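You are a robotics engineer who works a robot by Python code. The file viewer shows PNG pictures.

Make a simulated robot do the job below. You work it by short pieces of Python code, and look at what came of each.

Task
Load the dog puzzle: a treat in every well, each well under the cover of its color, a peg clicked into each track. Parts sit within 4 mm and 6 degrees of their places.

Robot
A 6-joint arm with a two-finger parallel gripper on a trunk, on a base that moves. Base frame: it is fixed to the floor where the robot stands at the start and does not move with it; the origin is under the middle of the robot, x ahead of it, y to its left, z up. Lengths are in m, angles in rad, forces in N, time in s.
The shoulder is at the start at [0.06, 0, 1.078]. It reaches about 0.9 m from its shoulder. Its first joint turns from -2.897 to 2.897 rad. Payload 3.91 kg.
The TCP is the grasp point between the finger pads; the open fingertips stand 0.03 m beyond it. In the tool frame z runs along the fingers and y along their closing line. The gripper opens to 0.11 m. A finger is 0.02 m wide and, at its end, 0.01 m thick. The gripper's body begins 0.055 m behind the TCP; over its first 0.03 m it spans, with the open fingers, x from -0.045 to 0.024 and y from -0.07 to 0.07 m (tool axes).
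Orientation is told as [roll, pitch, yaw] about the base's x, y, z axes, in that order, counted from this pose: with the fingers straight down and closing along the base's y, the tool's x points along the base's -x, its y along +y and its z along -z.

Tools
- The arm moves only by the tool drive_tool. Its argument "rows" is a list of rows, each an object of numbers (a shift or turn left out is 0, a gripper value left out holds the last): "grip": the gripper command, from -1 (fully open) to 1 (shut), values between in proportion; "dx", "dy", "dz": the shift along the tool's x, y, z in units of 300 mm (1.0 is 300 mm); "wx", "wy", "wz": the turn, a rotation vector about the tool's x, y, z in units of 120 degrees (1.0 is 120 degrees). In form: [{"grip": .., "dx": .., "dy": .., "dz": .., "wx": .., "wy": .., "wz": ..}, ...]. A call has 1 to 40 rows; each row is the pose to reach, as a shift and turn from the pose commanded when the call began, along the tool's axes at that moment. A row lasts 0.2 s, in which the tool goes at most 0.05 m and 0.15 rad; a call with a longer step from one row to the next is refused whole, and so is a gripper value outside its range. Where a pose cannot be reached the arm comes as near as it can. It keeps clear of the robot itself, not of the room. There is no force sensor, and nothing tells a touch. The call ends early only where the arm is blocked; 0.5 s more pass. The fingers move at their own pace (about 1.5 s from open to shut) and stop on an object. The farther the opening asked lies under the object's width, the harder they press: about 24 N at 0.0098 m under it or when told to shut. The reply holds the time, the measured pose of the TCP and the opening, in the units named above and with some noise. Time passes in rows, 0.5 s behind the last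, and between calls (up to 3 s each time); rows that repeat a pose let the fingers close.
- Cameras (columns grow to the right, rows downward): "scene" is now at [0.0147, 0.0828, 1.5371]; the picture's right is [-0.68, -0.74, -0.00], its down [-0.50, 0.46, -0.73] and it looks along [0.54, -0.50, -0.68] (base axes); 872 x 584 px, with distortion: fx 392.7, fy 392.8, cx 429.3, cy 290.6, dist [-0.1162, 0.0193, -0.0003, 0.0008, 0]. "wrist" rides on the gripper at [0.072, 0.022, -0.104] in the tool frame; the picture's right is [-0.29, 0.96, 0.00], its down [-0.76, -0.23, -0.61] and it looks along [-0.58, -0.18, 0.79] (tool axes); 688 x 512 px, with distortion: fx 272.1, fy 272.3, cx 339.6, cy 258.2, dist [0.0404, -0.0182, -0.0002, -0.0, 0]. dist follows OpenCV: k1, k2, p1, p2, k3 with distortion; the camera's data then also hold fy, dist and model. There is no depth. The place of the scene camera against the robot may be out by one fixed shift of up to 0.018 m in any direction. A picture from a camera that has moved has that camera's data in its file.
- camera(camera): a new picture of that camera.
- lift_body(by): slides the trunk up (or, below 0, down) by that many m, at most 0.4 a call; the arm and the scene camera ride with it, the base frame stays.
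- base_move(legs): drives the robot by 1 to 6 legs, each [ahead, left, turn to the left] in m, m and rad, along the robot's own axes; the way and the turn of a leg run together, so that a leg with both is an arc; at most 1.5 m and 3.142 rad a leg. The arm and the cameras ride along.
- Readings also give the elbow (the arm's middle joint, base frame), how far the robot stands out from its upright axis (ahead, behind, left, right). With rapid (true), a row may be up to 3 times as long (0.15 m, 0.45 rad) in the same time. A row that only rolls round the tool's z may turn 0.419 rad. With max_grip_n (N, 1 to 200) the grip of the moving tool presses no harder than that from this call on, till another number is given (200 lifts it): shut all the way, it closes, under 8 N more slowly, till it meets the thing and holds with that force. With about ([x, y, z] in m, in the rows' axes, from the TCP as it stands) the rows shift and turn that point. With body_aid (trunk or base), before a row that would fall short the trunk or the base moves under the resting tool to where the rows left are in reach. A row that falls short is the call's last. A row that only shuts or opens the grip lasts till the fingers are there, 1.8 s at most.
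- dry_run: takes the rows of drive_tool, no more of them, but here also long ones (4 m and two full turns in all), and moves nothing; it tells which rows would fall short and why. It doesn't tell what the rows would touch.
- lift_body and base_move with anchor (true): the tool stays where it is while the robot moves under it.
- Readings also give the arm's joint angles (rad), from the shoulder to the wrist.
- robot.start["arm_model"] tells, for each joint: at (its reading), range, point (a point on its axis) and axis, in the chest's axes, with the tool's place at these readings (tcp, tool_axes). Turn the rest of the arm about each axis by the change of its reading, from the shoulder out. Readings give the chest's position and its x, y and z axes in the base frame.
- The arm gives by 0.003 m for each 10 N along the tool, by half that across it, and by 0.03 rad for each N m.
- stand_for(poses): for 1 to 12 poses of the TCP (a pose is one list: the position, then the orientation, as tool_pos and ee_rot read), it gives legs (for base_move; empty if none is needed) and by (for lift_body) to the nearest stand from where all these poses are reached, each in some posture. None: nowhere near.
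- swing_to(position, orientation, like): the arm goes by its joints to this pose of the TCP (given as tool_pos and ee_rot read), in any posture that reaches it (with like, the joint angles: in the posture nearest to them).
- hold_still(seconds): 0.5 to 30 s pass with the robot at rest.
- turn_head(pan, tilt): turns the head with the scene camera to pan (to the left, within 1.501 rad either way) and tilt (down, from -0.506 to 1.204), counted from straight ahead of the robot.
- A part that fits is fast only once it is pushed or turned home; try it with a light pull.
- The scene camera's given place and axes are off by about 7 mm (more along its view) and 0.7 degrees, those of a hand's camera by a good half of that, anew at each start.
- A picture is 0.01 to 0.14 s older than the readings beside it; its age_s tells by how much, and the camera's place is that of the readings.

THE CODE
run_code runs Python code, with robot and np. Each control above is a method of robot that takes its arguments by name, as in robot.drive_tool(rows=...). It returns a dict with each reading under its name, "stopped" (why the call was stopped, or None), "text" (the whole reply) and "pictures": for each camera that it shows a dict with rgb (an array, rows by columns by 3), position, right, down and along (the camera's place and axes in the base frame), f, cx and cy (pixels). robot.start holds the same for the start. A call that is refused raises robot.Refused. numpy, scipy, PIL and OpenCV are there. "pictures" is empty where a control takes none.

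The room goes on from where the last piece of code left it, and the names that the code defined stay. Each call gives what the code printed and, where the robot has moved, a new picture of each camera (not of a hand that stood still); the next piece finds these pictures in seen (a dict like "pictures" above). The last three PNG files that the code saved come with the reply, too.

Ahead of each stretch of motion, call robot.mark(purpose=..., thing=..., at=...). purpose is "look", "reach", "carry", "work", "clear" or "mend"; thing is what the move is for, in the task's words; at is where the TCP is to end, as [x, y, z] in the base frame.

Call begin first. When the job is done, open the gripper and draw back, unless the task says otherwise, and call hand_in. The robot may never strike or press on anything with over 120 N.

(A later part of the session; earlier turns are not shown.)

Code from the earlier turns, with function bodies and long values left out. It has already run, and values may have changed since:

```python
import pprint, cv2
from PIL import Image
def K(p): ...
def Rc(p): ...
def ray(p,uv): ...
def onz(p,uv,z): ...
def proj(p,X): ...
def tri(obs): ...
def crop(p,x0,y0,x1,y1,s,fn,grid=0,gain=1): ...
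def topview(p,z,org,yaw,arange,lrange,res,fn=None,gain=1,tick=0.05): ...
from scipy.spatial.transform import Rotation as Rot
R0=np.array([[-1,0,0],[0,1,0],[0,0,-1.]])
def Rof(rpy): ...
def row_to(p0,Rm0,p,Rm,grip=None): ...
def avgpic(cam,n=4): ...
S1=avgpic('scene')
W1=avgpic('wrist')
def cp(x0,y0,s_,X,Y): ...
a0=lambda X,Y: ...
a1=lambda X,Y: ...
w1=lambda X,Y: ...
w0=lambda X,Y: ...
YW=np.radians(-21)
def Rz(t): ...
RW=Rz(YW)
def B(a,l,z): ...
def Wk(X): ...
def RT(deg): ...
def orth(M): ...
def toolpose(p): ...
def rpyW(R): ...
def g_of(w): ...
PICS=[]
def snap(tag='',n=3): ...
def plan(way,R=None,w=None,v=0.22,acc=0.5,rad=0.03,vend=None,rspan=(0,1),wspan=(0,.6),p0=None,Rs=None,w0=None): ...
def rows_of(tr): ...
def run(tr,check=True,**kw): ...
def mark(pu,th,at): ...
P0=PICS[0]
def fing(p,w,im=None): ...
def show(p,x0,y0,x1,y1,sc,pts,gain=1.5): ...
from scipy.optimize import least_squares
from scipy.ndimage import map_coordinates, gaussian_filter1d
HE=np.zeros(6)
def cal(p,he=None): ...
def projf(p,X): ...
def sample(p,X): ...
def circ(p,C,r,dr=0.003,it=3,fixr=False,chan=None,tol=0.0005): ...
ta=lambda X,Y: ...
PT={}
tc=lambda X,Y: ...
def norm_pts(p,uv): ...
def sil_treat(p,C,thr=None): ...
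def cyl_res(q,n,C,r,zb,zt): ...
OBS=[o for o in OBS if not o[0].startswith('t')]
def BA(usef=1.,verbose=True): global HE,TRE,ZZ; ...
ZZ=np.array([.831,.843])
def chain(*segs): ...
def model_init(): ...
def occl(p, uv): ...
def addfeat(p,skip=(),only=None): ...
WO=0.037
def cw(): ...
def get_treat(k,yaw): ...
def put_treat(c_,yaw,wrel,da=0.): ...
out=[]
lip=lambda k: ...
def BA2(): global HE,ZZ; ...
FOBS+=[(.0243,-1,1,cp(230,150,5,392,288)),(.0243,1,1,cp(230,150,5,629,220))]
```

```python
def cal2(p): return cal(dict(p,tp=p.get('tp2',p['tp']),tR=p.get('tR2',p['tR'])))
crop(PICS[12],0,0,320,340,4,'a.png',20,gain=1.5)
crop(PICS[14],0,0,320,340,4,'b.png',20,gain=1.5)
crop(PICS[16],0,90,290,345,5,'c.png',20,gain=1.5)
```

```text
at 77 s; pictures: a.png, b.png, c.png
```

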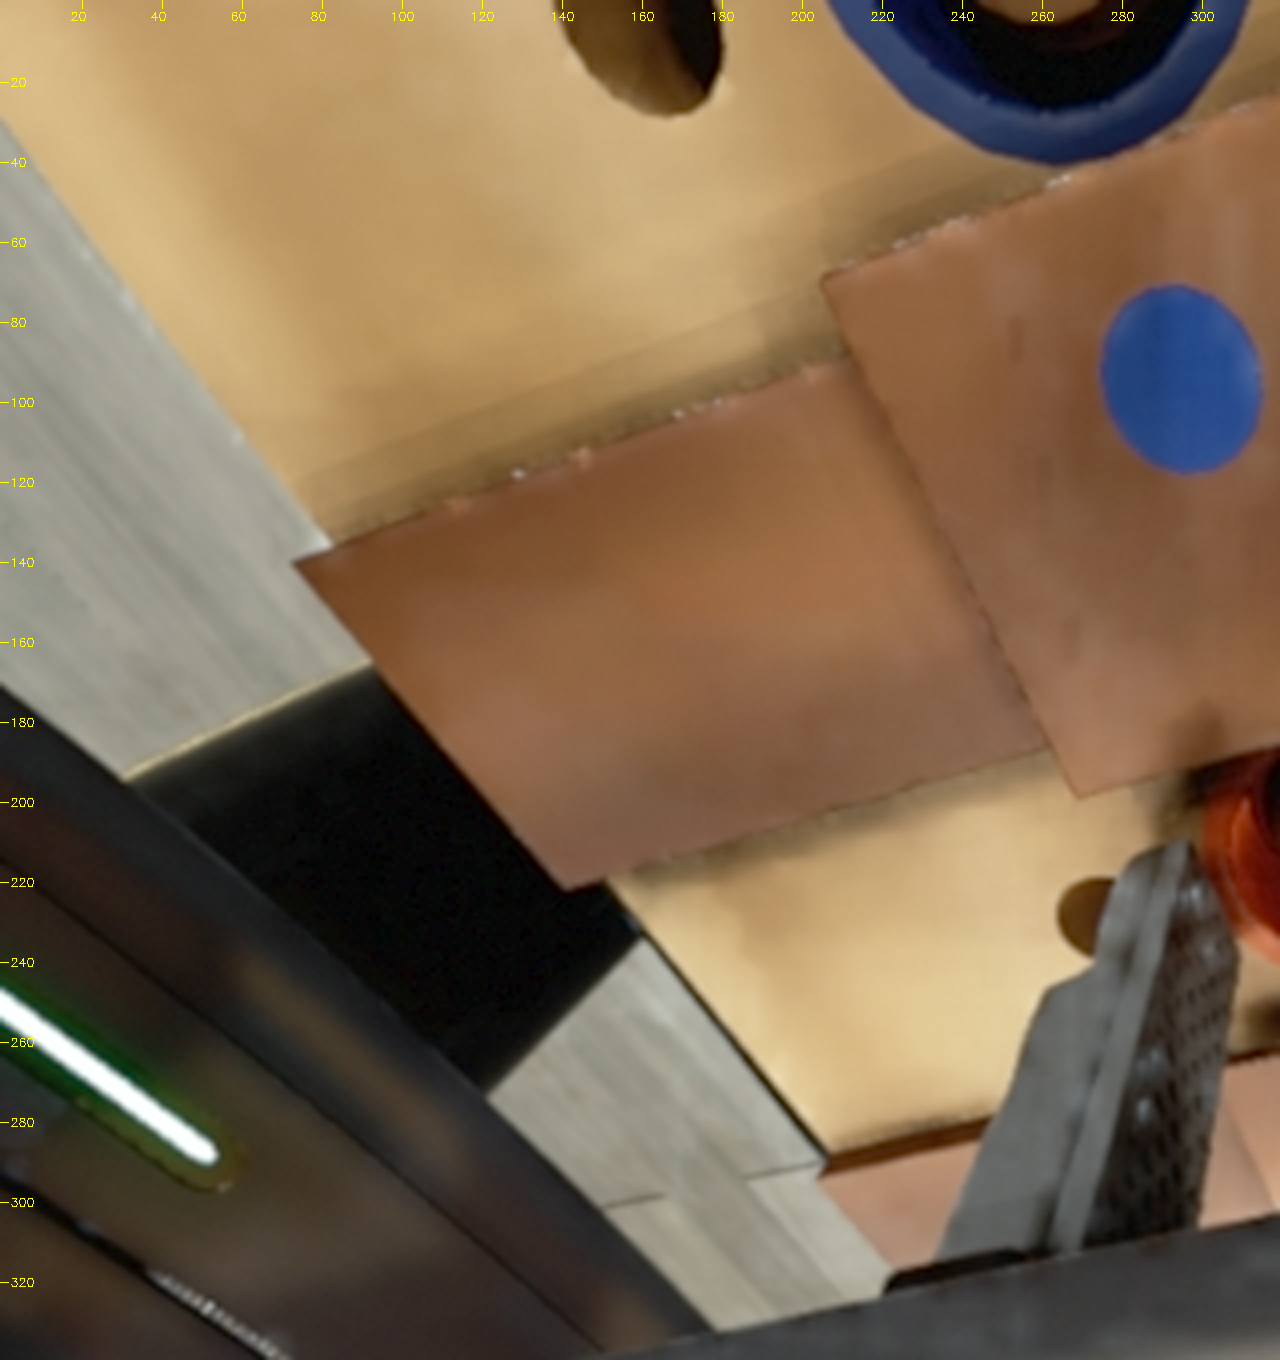

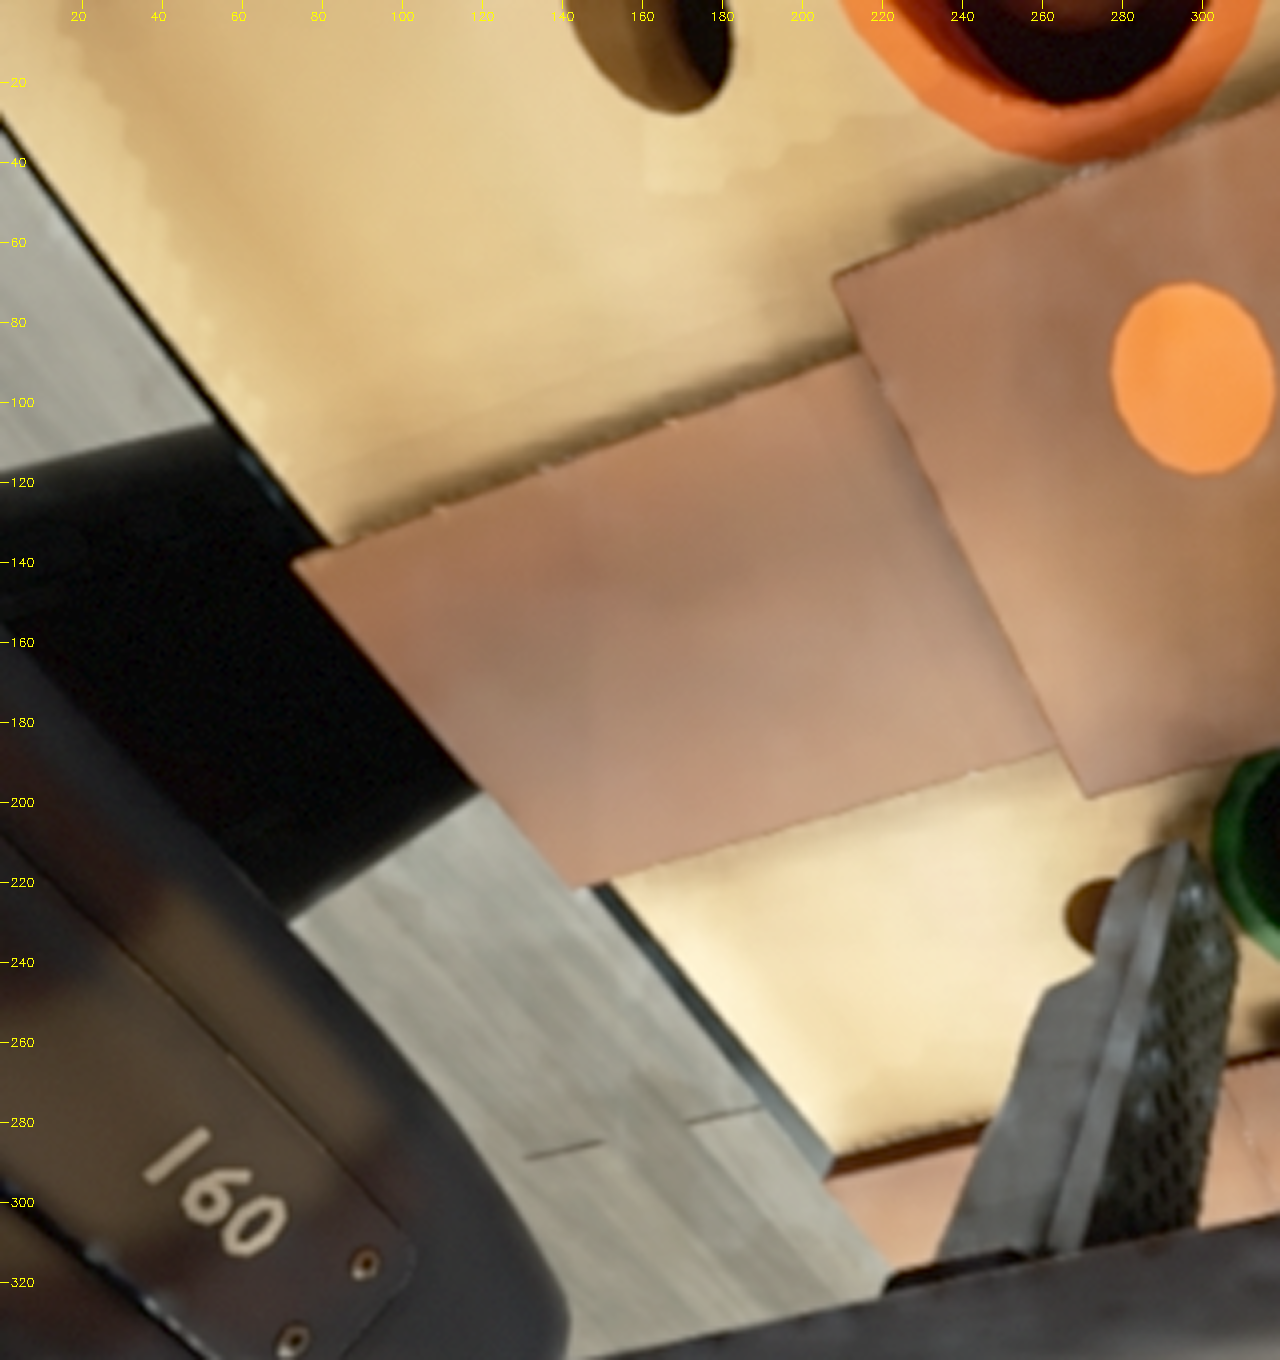

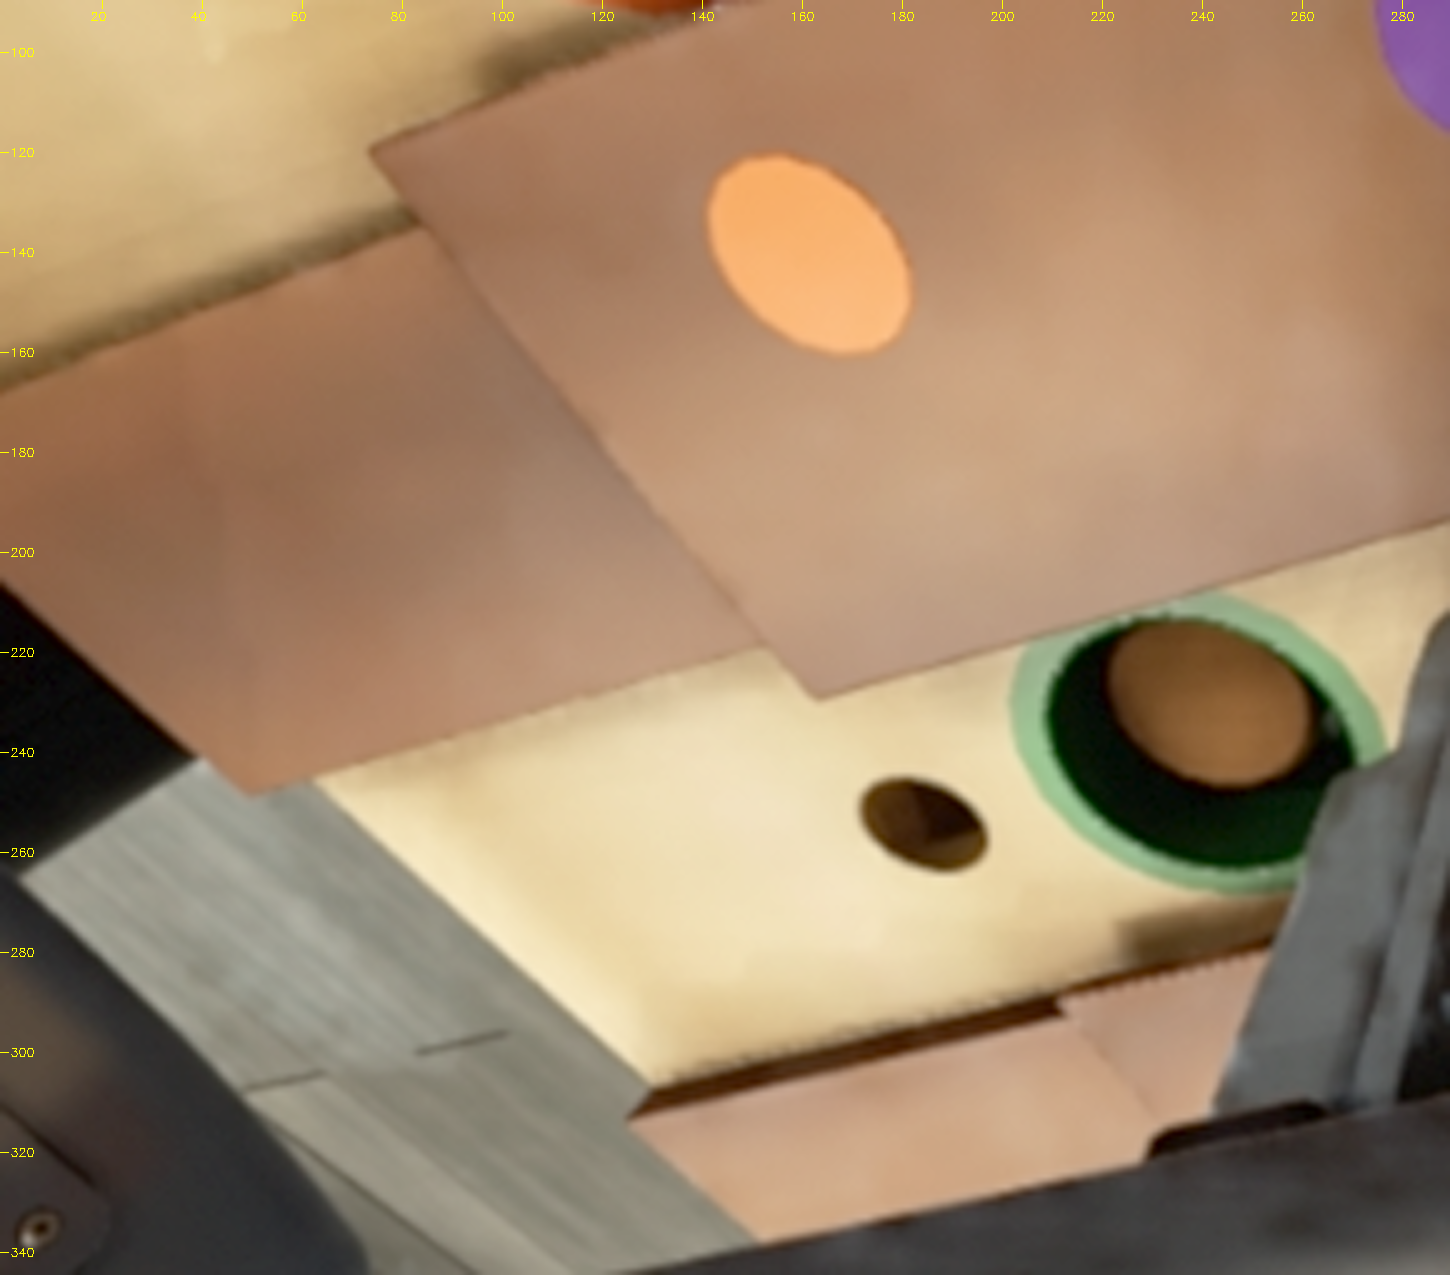

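```python
q14=cal2(PICS[14]);q16=cal2(PICS[16]);q12=cal2(PICS[12])
b=lambda X,Y:cp(0,0,4,X,Y);c=lambda X,Y:cp(0,90,5,X,Y)
for n,u,v in [('rail L of tr3',b(573,888),c(250,797)),('rail R of tr3',b(824,1181),c(627,1118)),('floor R',b(834,1157),c(652,1088)),('lip R of tr2',b(832,276),c(369,150)),('lip L of tr3',b(1090,798),c(817,699))]:
    X,e=tri([(q14,u),(q16,v)]);print(n,Wk(X),np.array(e))
for z in(.835,.836,.837):
    print(z,Wk(onz(q14,b(292,563),z)),Wk(onz(q14,b(858,352),z)),Wk(onz(q14,b(573,888),z)),Wk(onz(q14,b(1058,746),z)),Wk(onz(q14,b(824,1181),z)))
# scene camera registration
ob=[]
for k in PT:
    if k[0] in 'dh':
        ob.append(k)
a1=lambda X,Y:cp(335,220,4,X,Y)
SP={'d_teal':(251,178),'d_black':(438,145),'d_pink':(620,113),'d_yellow':(275,295),'d_purple':(472,258),'d_red':(665,223),'d_blue':(297,405),'d_orange':(503,366),'d_green':(702,327),'hole1':(229,504),'hole2':(438,463),'hole3':(641,422),
 't9':(877,157),'t8':(1002,152),'t7':(1119,157),'t6':(953,247),'t5':(1106,255),'t4':(1211,292),'t3':(975,376),'t2':(1057,351)}
def adj(p,x):
    q=dict(p);R=orth(Rc(p))@Rot.from_rotvec(x[3:]).as_matrix();q['position']=p['position']+x[:3];q['right'],q['down'],q['along']=R.T;return q
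XS=np.array([PT[k]+(np.array([.001,0,-.001]) if k[0]=='t' else 0) for k in SP]);US=np.array([a1(*SP[k]) for k in SP])
so=least_squares(lambda x:np.r_[((projf(adj(S1,x),XS)-US)/.25).ravel(),x[:3]/.02,x[3:]/.015],np.zeros(6));print(so.x,np.abs(so.fun[:-6]).max()*.25)
SX=so.x;S1c=adj(S1,SX)
im1=topview(S1c,0.805,(0,0),YW,(0.48,0.94),(0.08,0.44),0.0004,'a.png',tick=.02,gain=1.3)
im1=topview(S1c,0.805,(0,0),YW,(0.72,0.94),(-0.49,0.0),0.00035,'b.png',tick=.02,gain=1.3)
```

```text
rail L of tr3 [ 0.4128 -0.0953  0.8362] [0.0002 0.0002]
rail R of tr3 [ 0.413  -0.1525  0.836 ] [0.0001 0.0001]
floor R [ 0.4114 -0.1532  0.8293] [0. 0.]
lip R of tr2 [ 0.4856 -0.0467  0.8398] [0.0001 0.0001]
lip L of tr3 [ 0.4858 -0.1012  0.8399] [0. 0.]
0.835 [ 0.4112 -0.0523  0.835 ] [ 0.4826 -0.0525  0.835 ] [ 0.4117 -0.0955  0.835 ] [ 0.4831 -0.0956  0.835 ] [ 0.4119 -0.1534  0.835 ]
0.836 [ 0.4122 -0.0523  0.836 ] [ 0.483  -0.0525  0.836 ] [ 0.4127 -0.0952  0.836 ] [ 0.4835 -0.0952  0.836 ] [ 0.4129 -0.1527  0.836 ]
0.837 [ 0.4131 -0.0523  0.837 ] [ 0.4834 -0.0525  0.837 ] [ 0.4136 -0.0949  0.837 ] [ 0.4839 -0.0949  0.837 ] [ 0.4138 -0.1519  0.837 ]
[-0.0139  0.0001  0.0066 -0.0104 -0.0099 -0.001 ] 0.28782884404563447
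at 77 s; pictures: a.png, b.png
```

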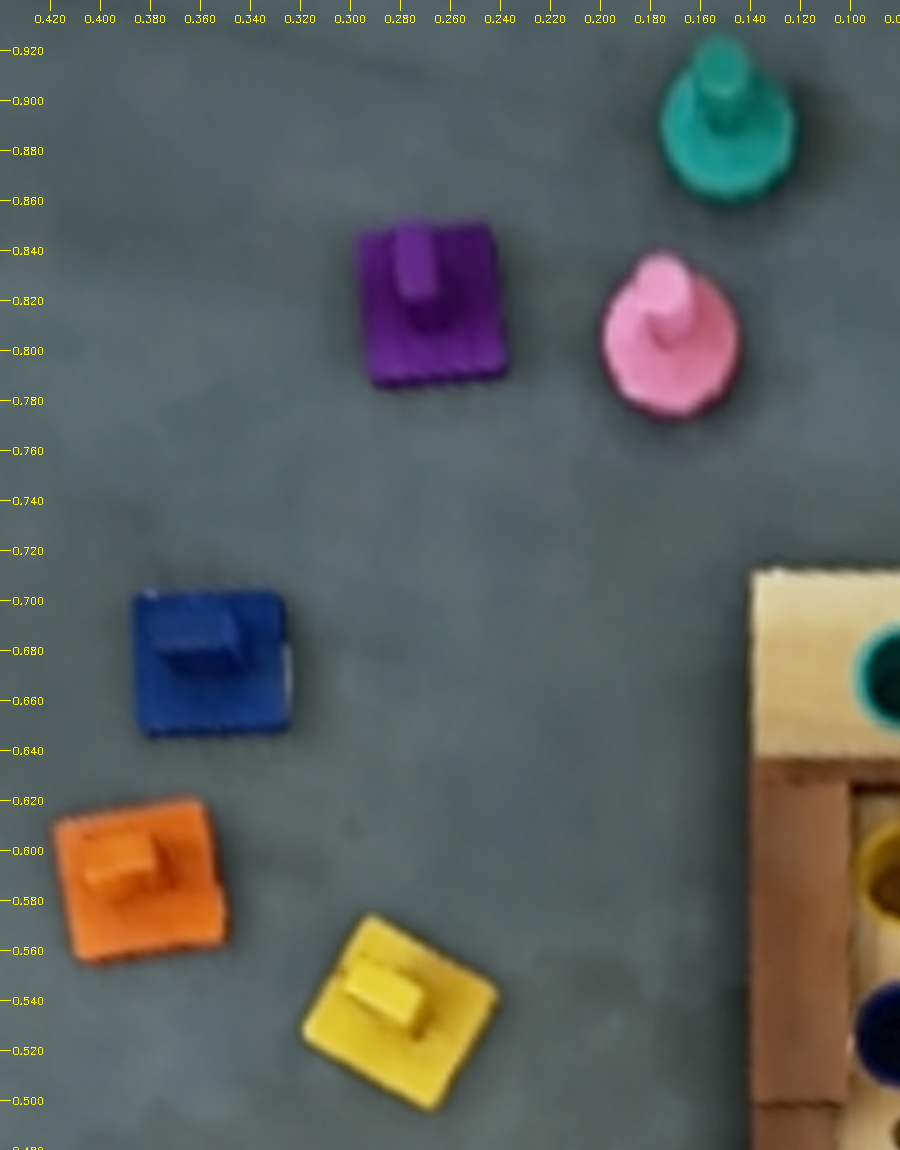

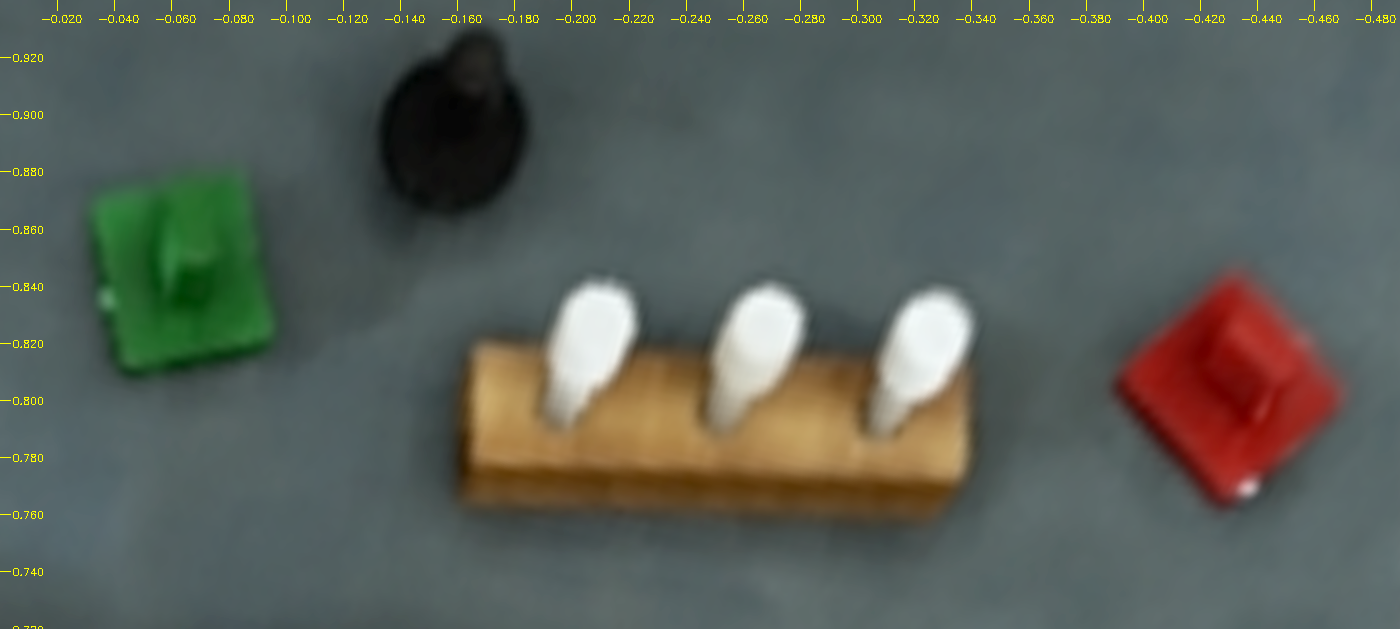

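```python
BIAS=np.array([-0.0004,0.0011,0.0013])
def Bc(a,l,z): return B(*(np.array([a,l,z])-BIAS))
c_=cw()
mark('reach','purple cover',B(0.818,0.267,0.845))
o=run(plan([B(c_[0],c_[1],.91),Bc(0.80,0.258,.91),Bc(0.805,0.266,.888)],RT(4),0.030,rad=.035,rspan=(.12,.95)))
p=snap('pre purple')
crop(p,200,60,480,300,4,'a.png',20,gain=1.5)
```

```text
t 80.4 rows 15 tcp [0.8048 0.2655 0.8885] w 0.0299 q [-0.565, 1.241, 0.0, 0.637, 0.0, 1.267, 0.483] chest [0.1569, -0.1407, 1.0787]
pic 21 pre purple tool [0.8039 0.265  0.8879] [-0.16  0.3   4.03] err mm [-1.45  0.11  1.19] w 0.0299
at 80 s; pictures: scene, wrist, a.png
```

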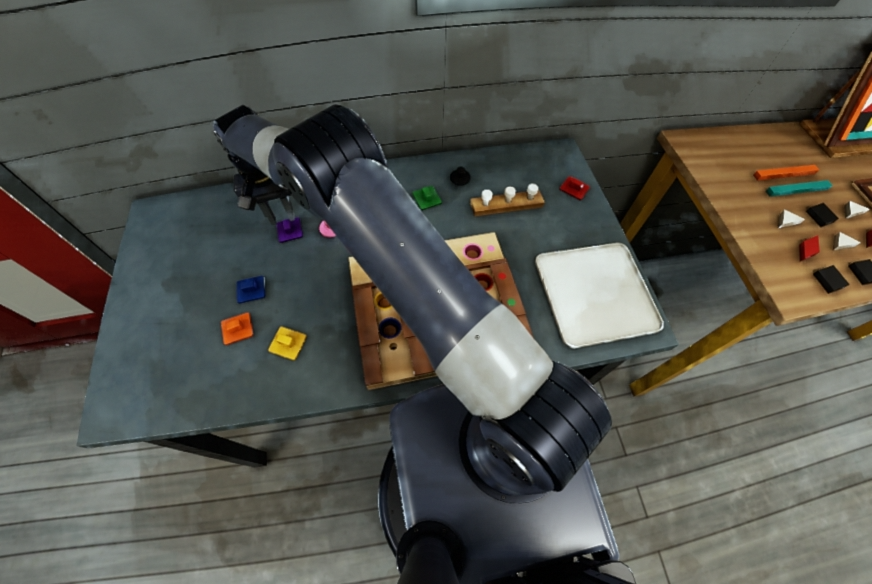

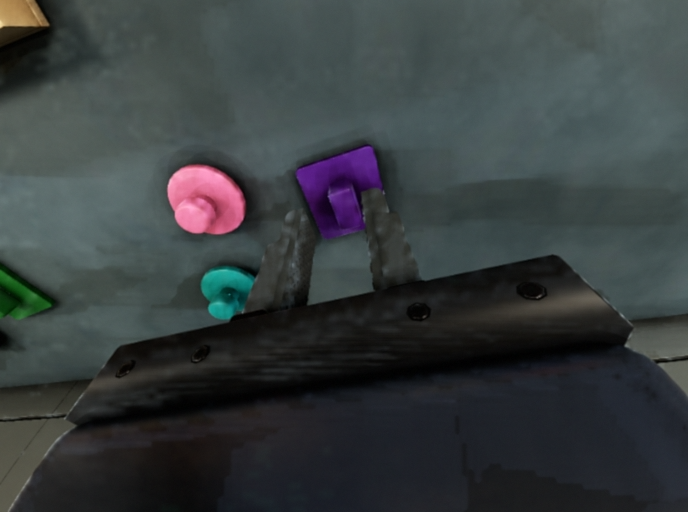

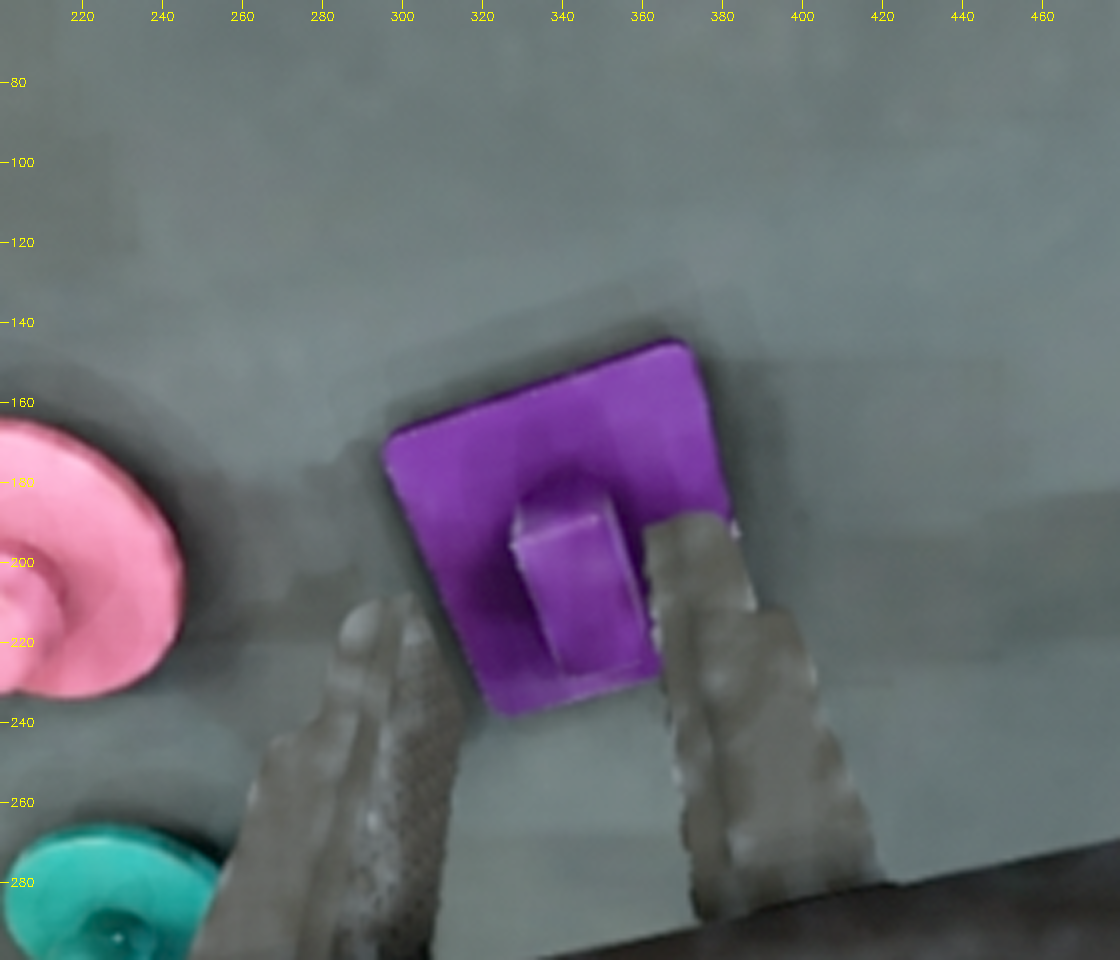

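```python
P21=PICS[21]
Image.fromarray(np.vstack([np.hstack([show(PICS[3],560,235,660,335,6,[],1.8),show(PICS[4],580,255,680,355,6,[],1.8)]),np.hstack([show(PICS[0],490,190,590,290,6,[],1.5),show(PICS[1],490,190,590,290,6,[],1.5)])])).save('a.png')
ims=[topview(cal(P21),z,(0,0),YW,(0.77,0.87),(0.22,0.32),0.00016,tick=.01,gain=1.6) for z in (.805,.825)]
Image.fromarray(np.hstack(ims)).save('b.png')
crop(P21,0,0,260,340,3,'c.png',20,gain=1.5)
```

```text
at 80 s; pictures: a.png, b.png, c.png
```

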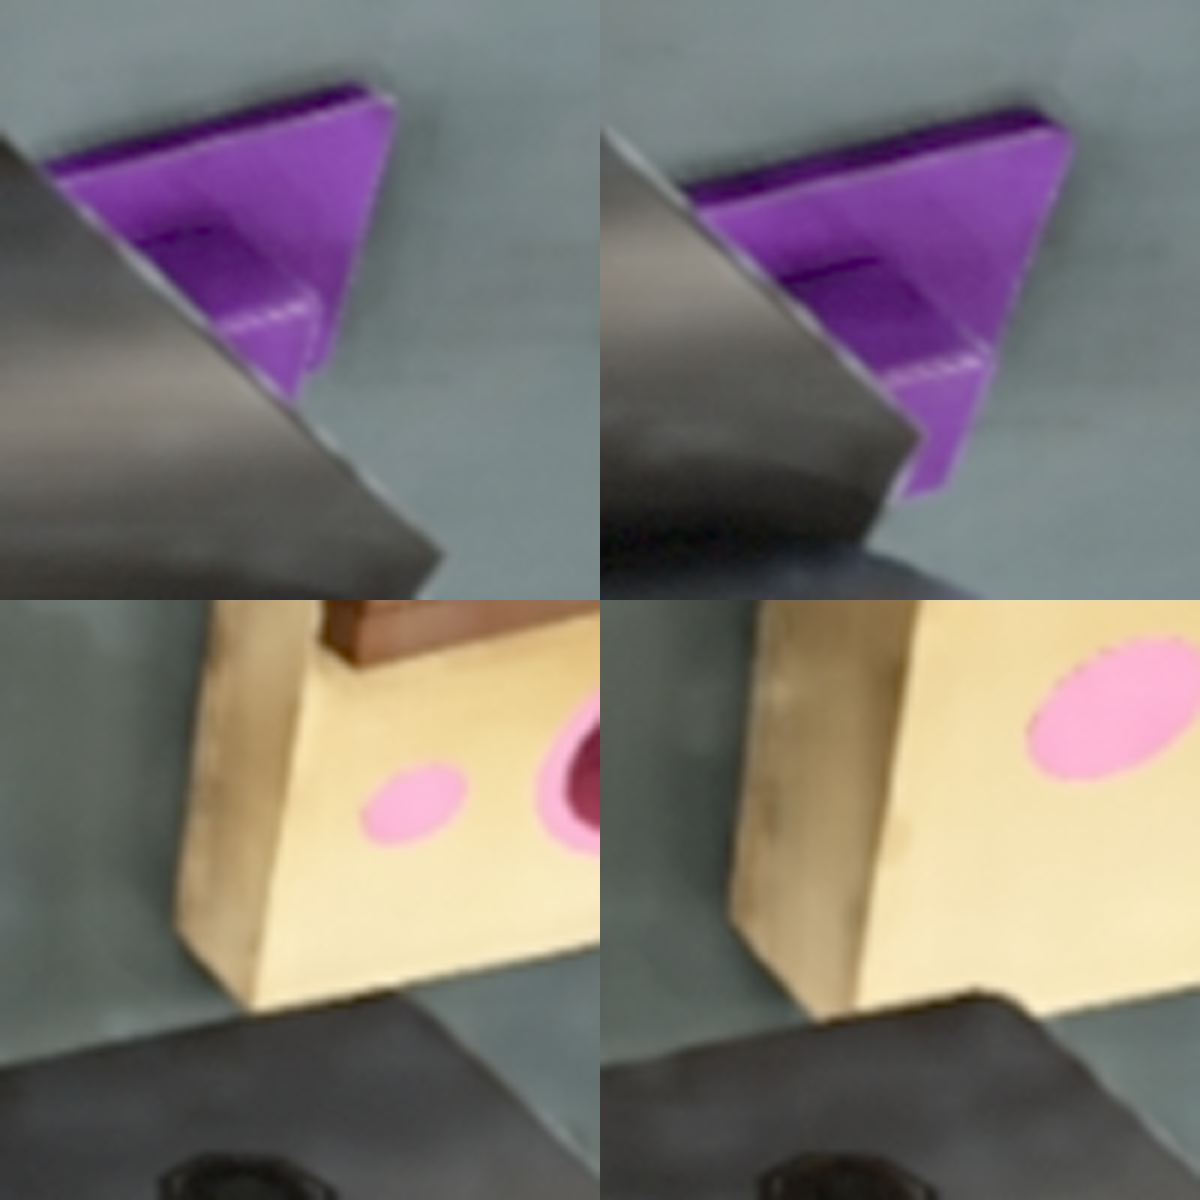

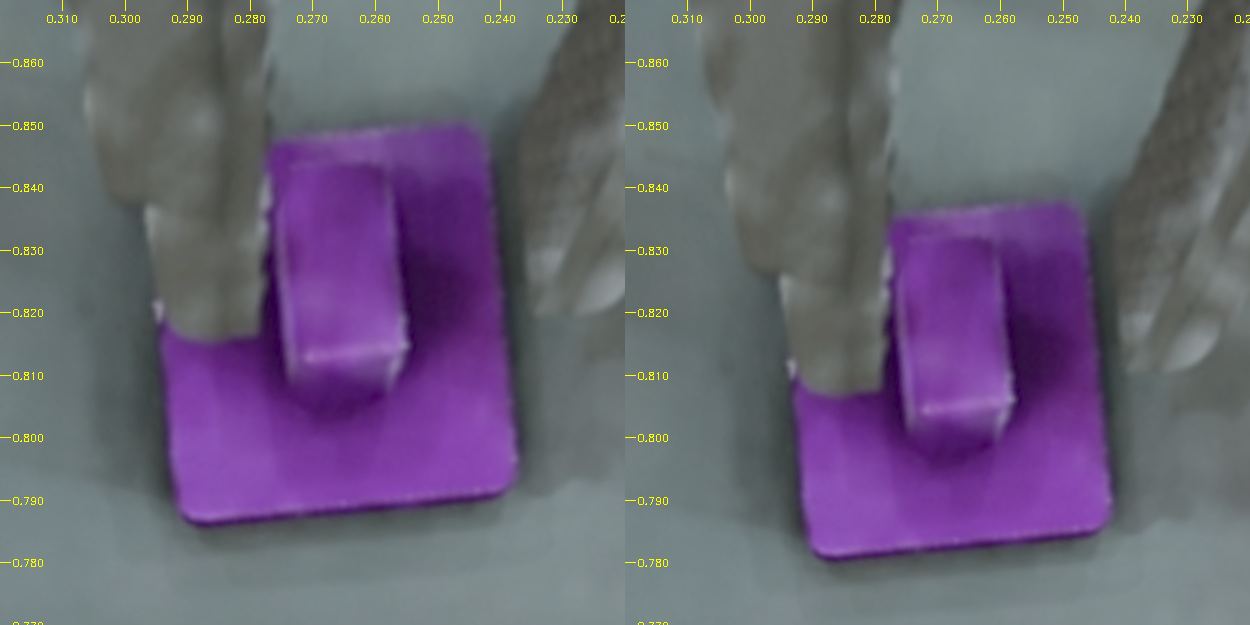

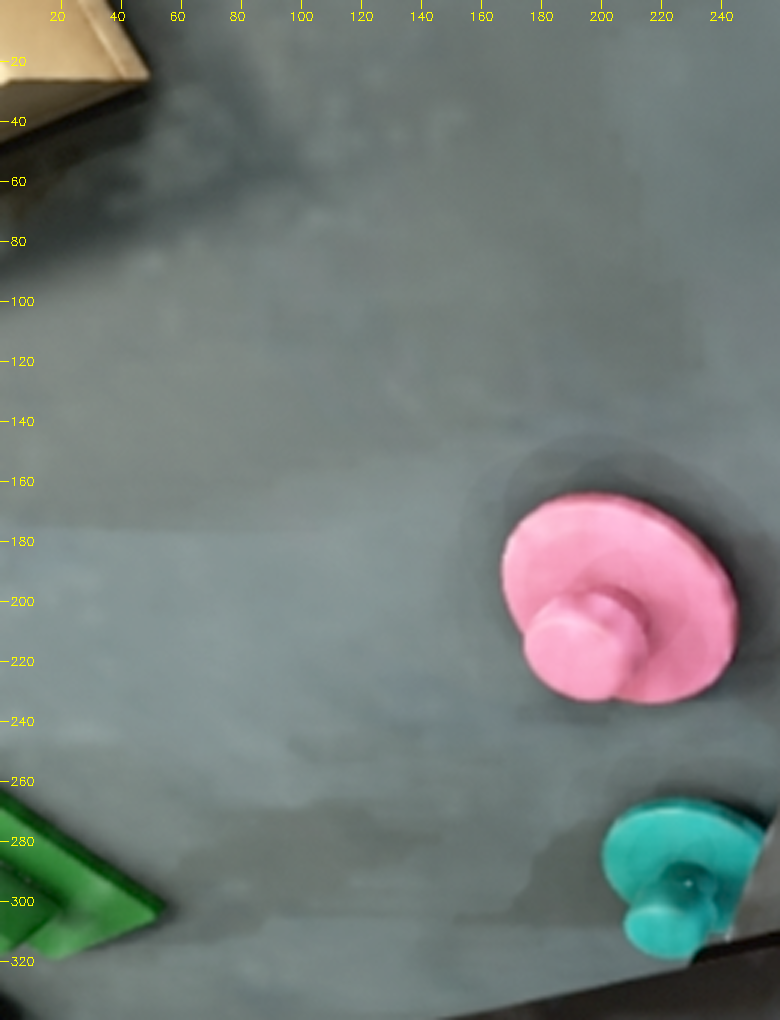

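```python
q0,q1,q3,q4,q21=cal2(PICS[0]),cal2(PICS[1]),cal2(PICS[3]),cal2(PICS[4]),cal(P21)
X,e=tri([(q0,cp(490,190,6,176,330)),(q1,cp(490,190,6,129,315))]);print('board foot',Wk(X),e)
X=onz(q0,cp(490,190,6,252,414),.8292);print('board top corner',Wk(X))
for q,u in[(q0,cp(490,190,6,176,330)),(q1,cp(490,190,6,129,315))]:
    o_,d=ray(q,u);o_,d=Wk(o_),Wk(d);print(o_+d*(Wk(X)[1]-o_[1])/d[1])
tv=lambda X,Y,z:projf(q21,B(.87-Y*.00016,.32-X*.00016,z))
for n,u3,u4,u21 in [('tile top NL',(397,98),(473,133),tv(178,521,.805)),('tile bottom NL',(358,82),(431,107),tv(180,526,.805)),('handle top NL',(318,297),(396,354),tv(285,358,.805)),('handle foot NL',(210,226),(278,258),tv(293,408,.805))]:
    X,e=tri([(q3,cp(560,235,6,*u3)),(q4,cp(580,255,6,*u4)),(q21,u21)]);print(n,Wk(X),np.array(e))
```

```text
board foot [ 0.6691 -0.1987  0.8284] [np.float64(0.0004436624611212457), np.float64(0.0004436624611213121)]
board top corner [ 0.693  -0.1844  0.8292]
[ 0.6928 -0.1844  0.8023]
[ 0.692  -0.1844  0.8013]
tile top NL [0.7866 0.2915 0.8054] [0.0003 0.0004 0.0001]
tile bottom NL [0.7875 0.2913 0.7996] [0.0002 0.0001 0.0002]
handle top NL [0.8053 0.2753 0.8223] [0.0002 0.0002 0.0001]
handle foot NL [0.8046 0.273  0.8059] [0.0009 0.0007 0.0002]
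at 80 s; pictures: none, as the robot has not moved
```

```python
TL,TW=0.060,0.055
def chroma(c):
    c=np.asarray(c,float)+3;return c/c.sum(-1,keepdims=True)
def tilefit(q,C,R,free=False,it=4,near=True,dr=.004,draw=None,sides=(0,1,2,3)):
    """C: centre of top face; R: columns = long axis, cross axis, normal. returns C,R"""
    C=np.array(C,float);R=R.copy();L,W=TL,TW
    pts=np.array([C+R@[x,y,0] for x in(-.024,-.02) for y in(-.018,-.012,0,.012)]);ref=np.nanmedian(chroma(sample(q,pts)),0)
    for i in range(it):
        d=dr if i==0 else .0016;rr=np.arange(-d-.0008,d+.0008,.0001);E=[]
        for sd in sides:
            n=[np.array([0,1,0]),np.array([0,-1,0]),np.array([1,0,0]),np.array([-1,0,0])][sd];t=np.array([abs(n[1]),abs(n[0]),0])
            h,ln=(W/2,L/2) if sd<2 else (L/2,W/2)
            ss=np.linspace(-ln+.005,ln-.005,40)
            Xl=n*h+t*ss[:,None,None]+n*rr[None,:,None];S=sample(q,C+Xl@R.T)
            for j in range(40):
                if np.isnan(S[j]).any(): continue
                ch=chroma(S[j]);ins=np.linalg.norm(ch[:4].mean(0)-ref);outs=np.linalg.norm(ch[-4:].mean(0)-ref)
                if ins>.13 or outs<.07 or outs<1.5*ins: continue
                G=np.linalg.norm(gaussian_filter1d(S[j],3,axis=0,order=1),axis=1);G[:5]=0;G[-5:]=0;k=G.argmax()
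                w=np.maximum(G-.6*G[k],0)*(np.abs(np.arange(len(rr))-k)<12);E.append((sd,*(n*(h+(w*rr).sum()/w.sum())+t*ss[j])[:2]))
        E=np.array(E);sdv=E[:,0].astype(int)
        def f(x):
            c,s_=np.cos(x[2]),np.sin(x[2]);u=(E[:,1]-x[0])*c+(E[:,2]-x[1])*s_;v=-(E[:,1]-x[0])*s_+(E[:,2]-x[1])*c
            l,w=(L+x[3],W+x[4]) if free else (L,W)
            return np.r_[np.choose(sdv,[v-w/2,-v-w/2,u-l/2,-u-l/2]),x[3:]*.03,x[:2]*.01]
        so=least_squares(f,np.zeros(5),loss='cauchy',f_scale=.0002,x_scale=[.001,.001,.03,.001,.001]);x=so.x
        EP=C+np.c_[E[:,1:],0*sdv]@R.T
        C=C+R@[x[0],x[1],0];R=R@Rz(x[2])
        if free: L+=x[3];W+=x[4]
    e=so.fun[:len(E)];inl=np.abs(e)<.0004
    print('  tile fit: inliers per side',[int((inl&(sdv==k)).sum()) for k in range(4)],'sd mm %.2f'%(e[inl].std()*1e3),'L,W',round(L,4),round(W,4))
    if draw:
        uv=projf(q,EP);c0=projf(q,C).astype(int);x0,y0=max(0,c0[0]-90),max(0,c0[1]-80)
        im=show(q,x0,y0,x0+180,y0+160,5,uv[inl],1.5)
        cor=projf(q,np.array([C+R@[a*L/2,b*W/2,0] for a,b in[(1,1),(1,-1),(-1,-1),(-1,1)]]))
        for u,v in cor: cv2.circle(im,(int((u-x0+.5)*5),int((v-y0+.5)*5)),4,(0,255,0),1)
        Image.fromarray(im).save(draw)
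    return C,R
def yawof(R): d=Wk(R[:,0]);return np.degrees(np.arctan2(d[1],d[0]))
ZT=0.8057
C,R_=tilefit(q21,B(.818,.267,ZT),RW@Rz(np.radians(4)),free=True,draw='a.png');print(Wk(C),yawof(R_))
```

```text
tile fit: inliers per side [20, 40, 25, 40] sd mm 0.15 L,W 0.0594 0.0545
[0.8184 0.267  0.8057] 5.278695454399196
at 80 s; pictures: a.png
```

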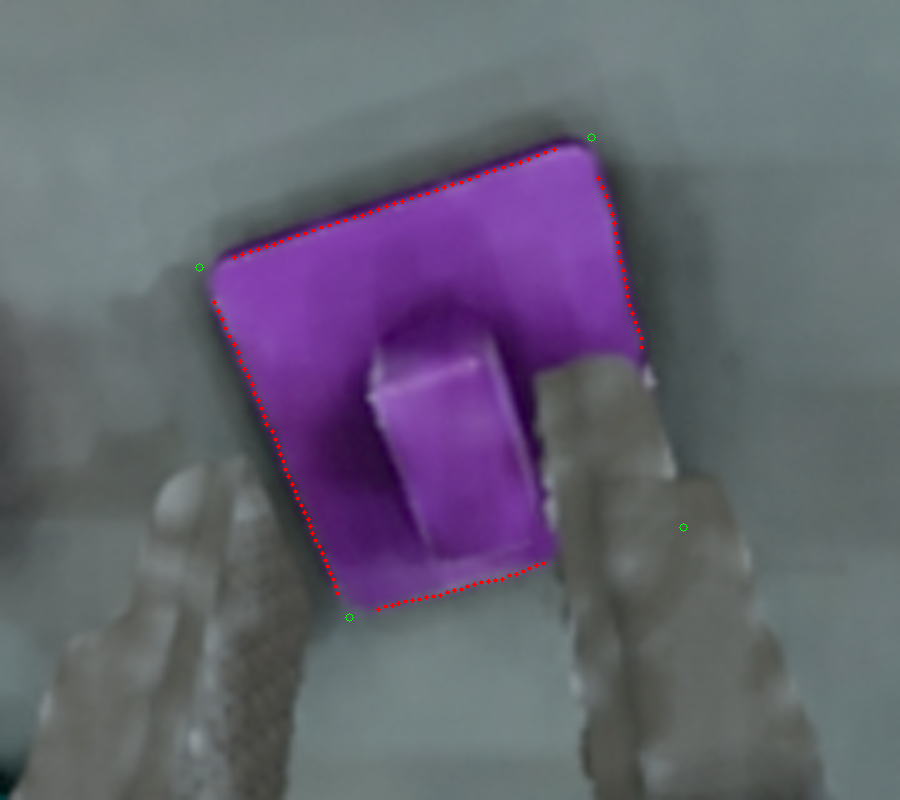

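```python
TL,TW=0.0594,0.0545
def grab_tile(name,C,yaw):
    t=Wk(C);c_=cw();T=Bc(t[0],t[1],0.843)
    mark('reach',name+' cover',T)
    o=run(chain(dict(way=[Bc(t[0],t[1],.868),T],R=RT(yaw),rad=.02,vend=.15,rspan=(0,.6)),0.007))
    p=snap('grip '+name);q=cal(p)
    Cn,Rn=tilefit(q,p['tp']+p['tR']@[0,0,p['tp'][2]-ZT],p['tR']@R0,free=True,draw='a.png')
    print('  tile',Wk(Cn),yawof(Rn),'in hand mm',(p['tR'].T@(Cn-p['tp'])*1e3).round(2),'yaw',(yawof(Rn)-rpyW(p['tR'])[2]).round(2))
    return p
pg=grab_tile('purple',C,5.3)
```

```text
t 82.5 rows 5 tcp [0.8186 0.2675 0.8417] w 0.0153 q [-0.555, 1.363, 0.0, 0.531, -0.002, 1.25, 0.452] chest [0.157, -0.1407, 1.0787]
pic 22 grip purple tool [0.8187 0.2672 0.8428] [-0.16  0.07  5.32] err mm [-0.13  1.29  1.08] w 0.0153
  tile fit: inliers per side [36, 21, 9, 40] sd mm 0.12 L,W 0.0592 0.0549
  tile [0.8179 0.2672 0.8057] 5.341215088516385 in hand mm [ 0.7   0.16 37.08] yaw 0.02
at 83 s; pictures: scene, wrist, a.png
```

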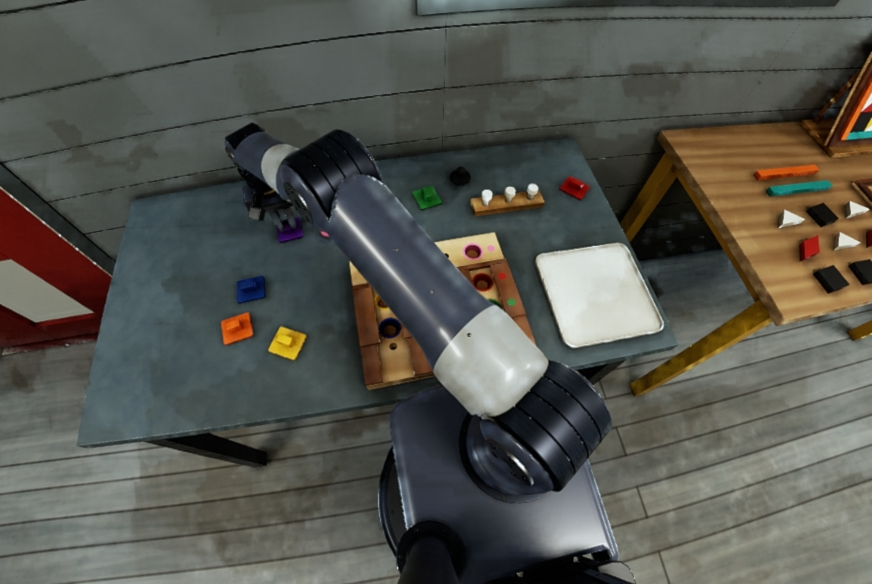

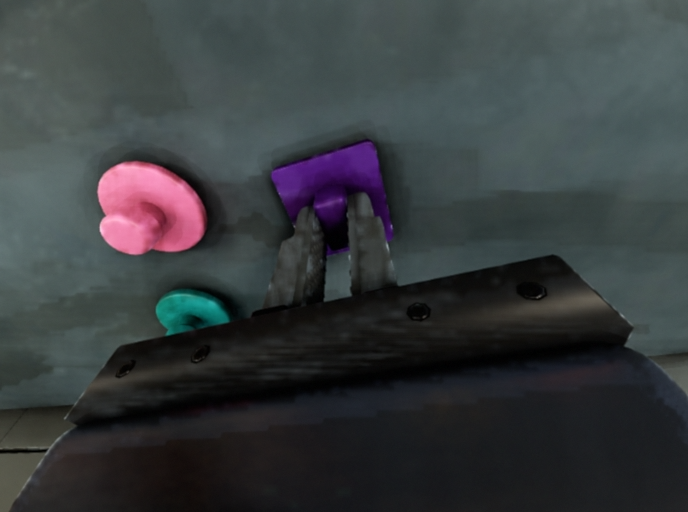

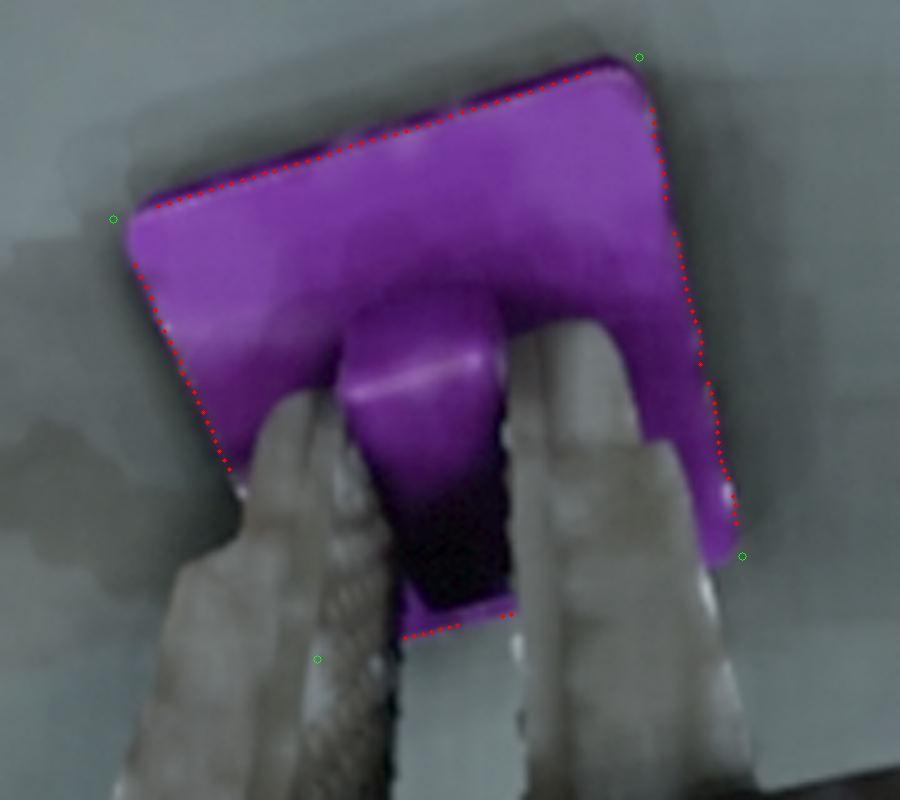

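```python
TRK={'yellow':.076,'blue':.076,'purple':-.024,'orange':-.024,'red':-.124,'green':-.124}
def to_mouth(name,zc=.912):
    c_=cw();l=TRK[name]
    mark('carry',name+' cover to its track',Bc(.451,l,.871))
    o=run(plan([B(c_[0],c_[1],zc),Bc(.451,l,zc),Bc(.451,l,.882)],RT(0),rad=.035,vend=.25,rspan=(.12,.85)))
    return snap('mouth '+name)
pm=to_mouth('purple')
topview(cal(pm),0.8362,(0,0),YW,(0.39,0.55),(-0.18,0.13),0.00022,'a.png',tick=.02,gain=1.3)
```

```text
t 86.1 rows 16 tcp [ 0.4519 -0.0244  0.8819] w 0.0153 q [-0.271, 0.464, 0.0, 2.391, -0.014, 0.284, 0.271] chest [0.1556, -0.1396, 1.0773]
pic 23 mouth purple tool [ 0.4501 -0.0245  0.8816] [-0.26 -0.02  0.23] err mm [-1.33  0.58  0.93] w 0.0153
at 86 s; pictures: scene, wrist, a.png
```

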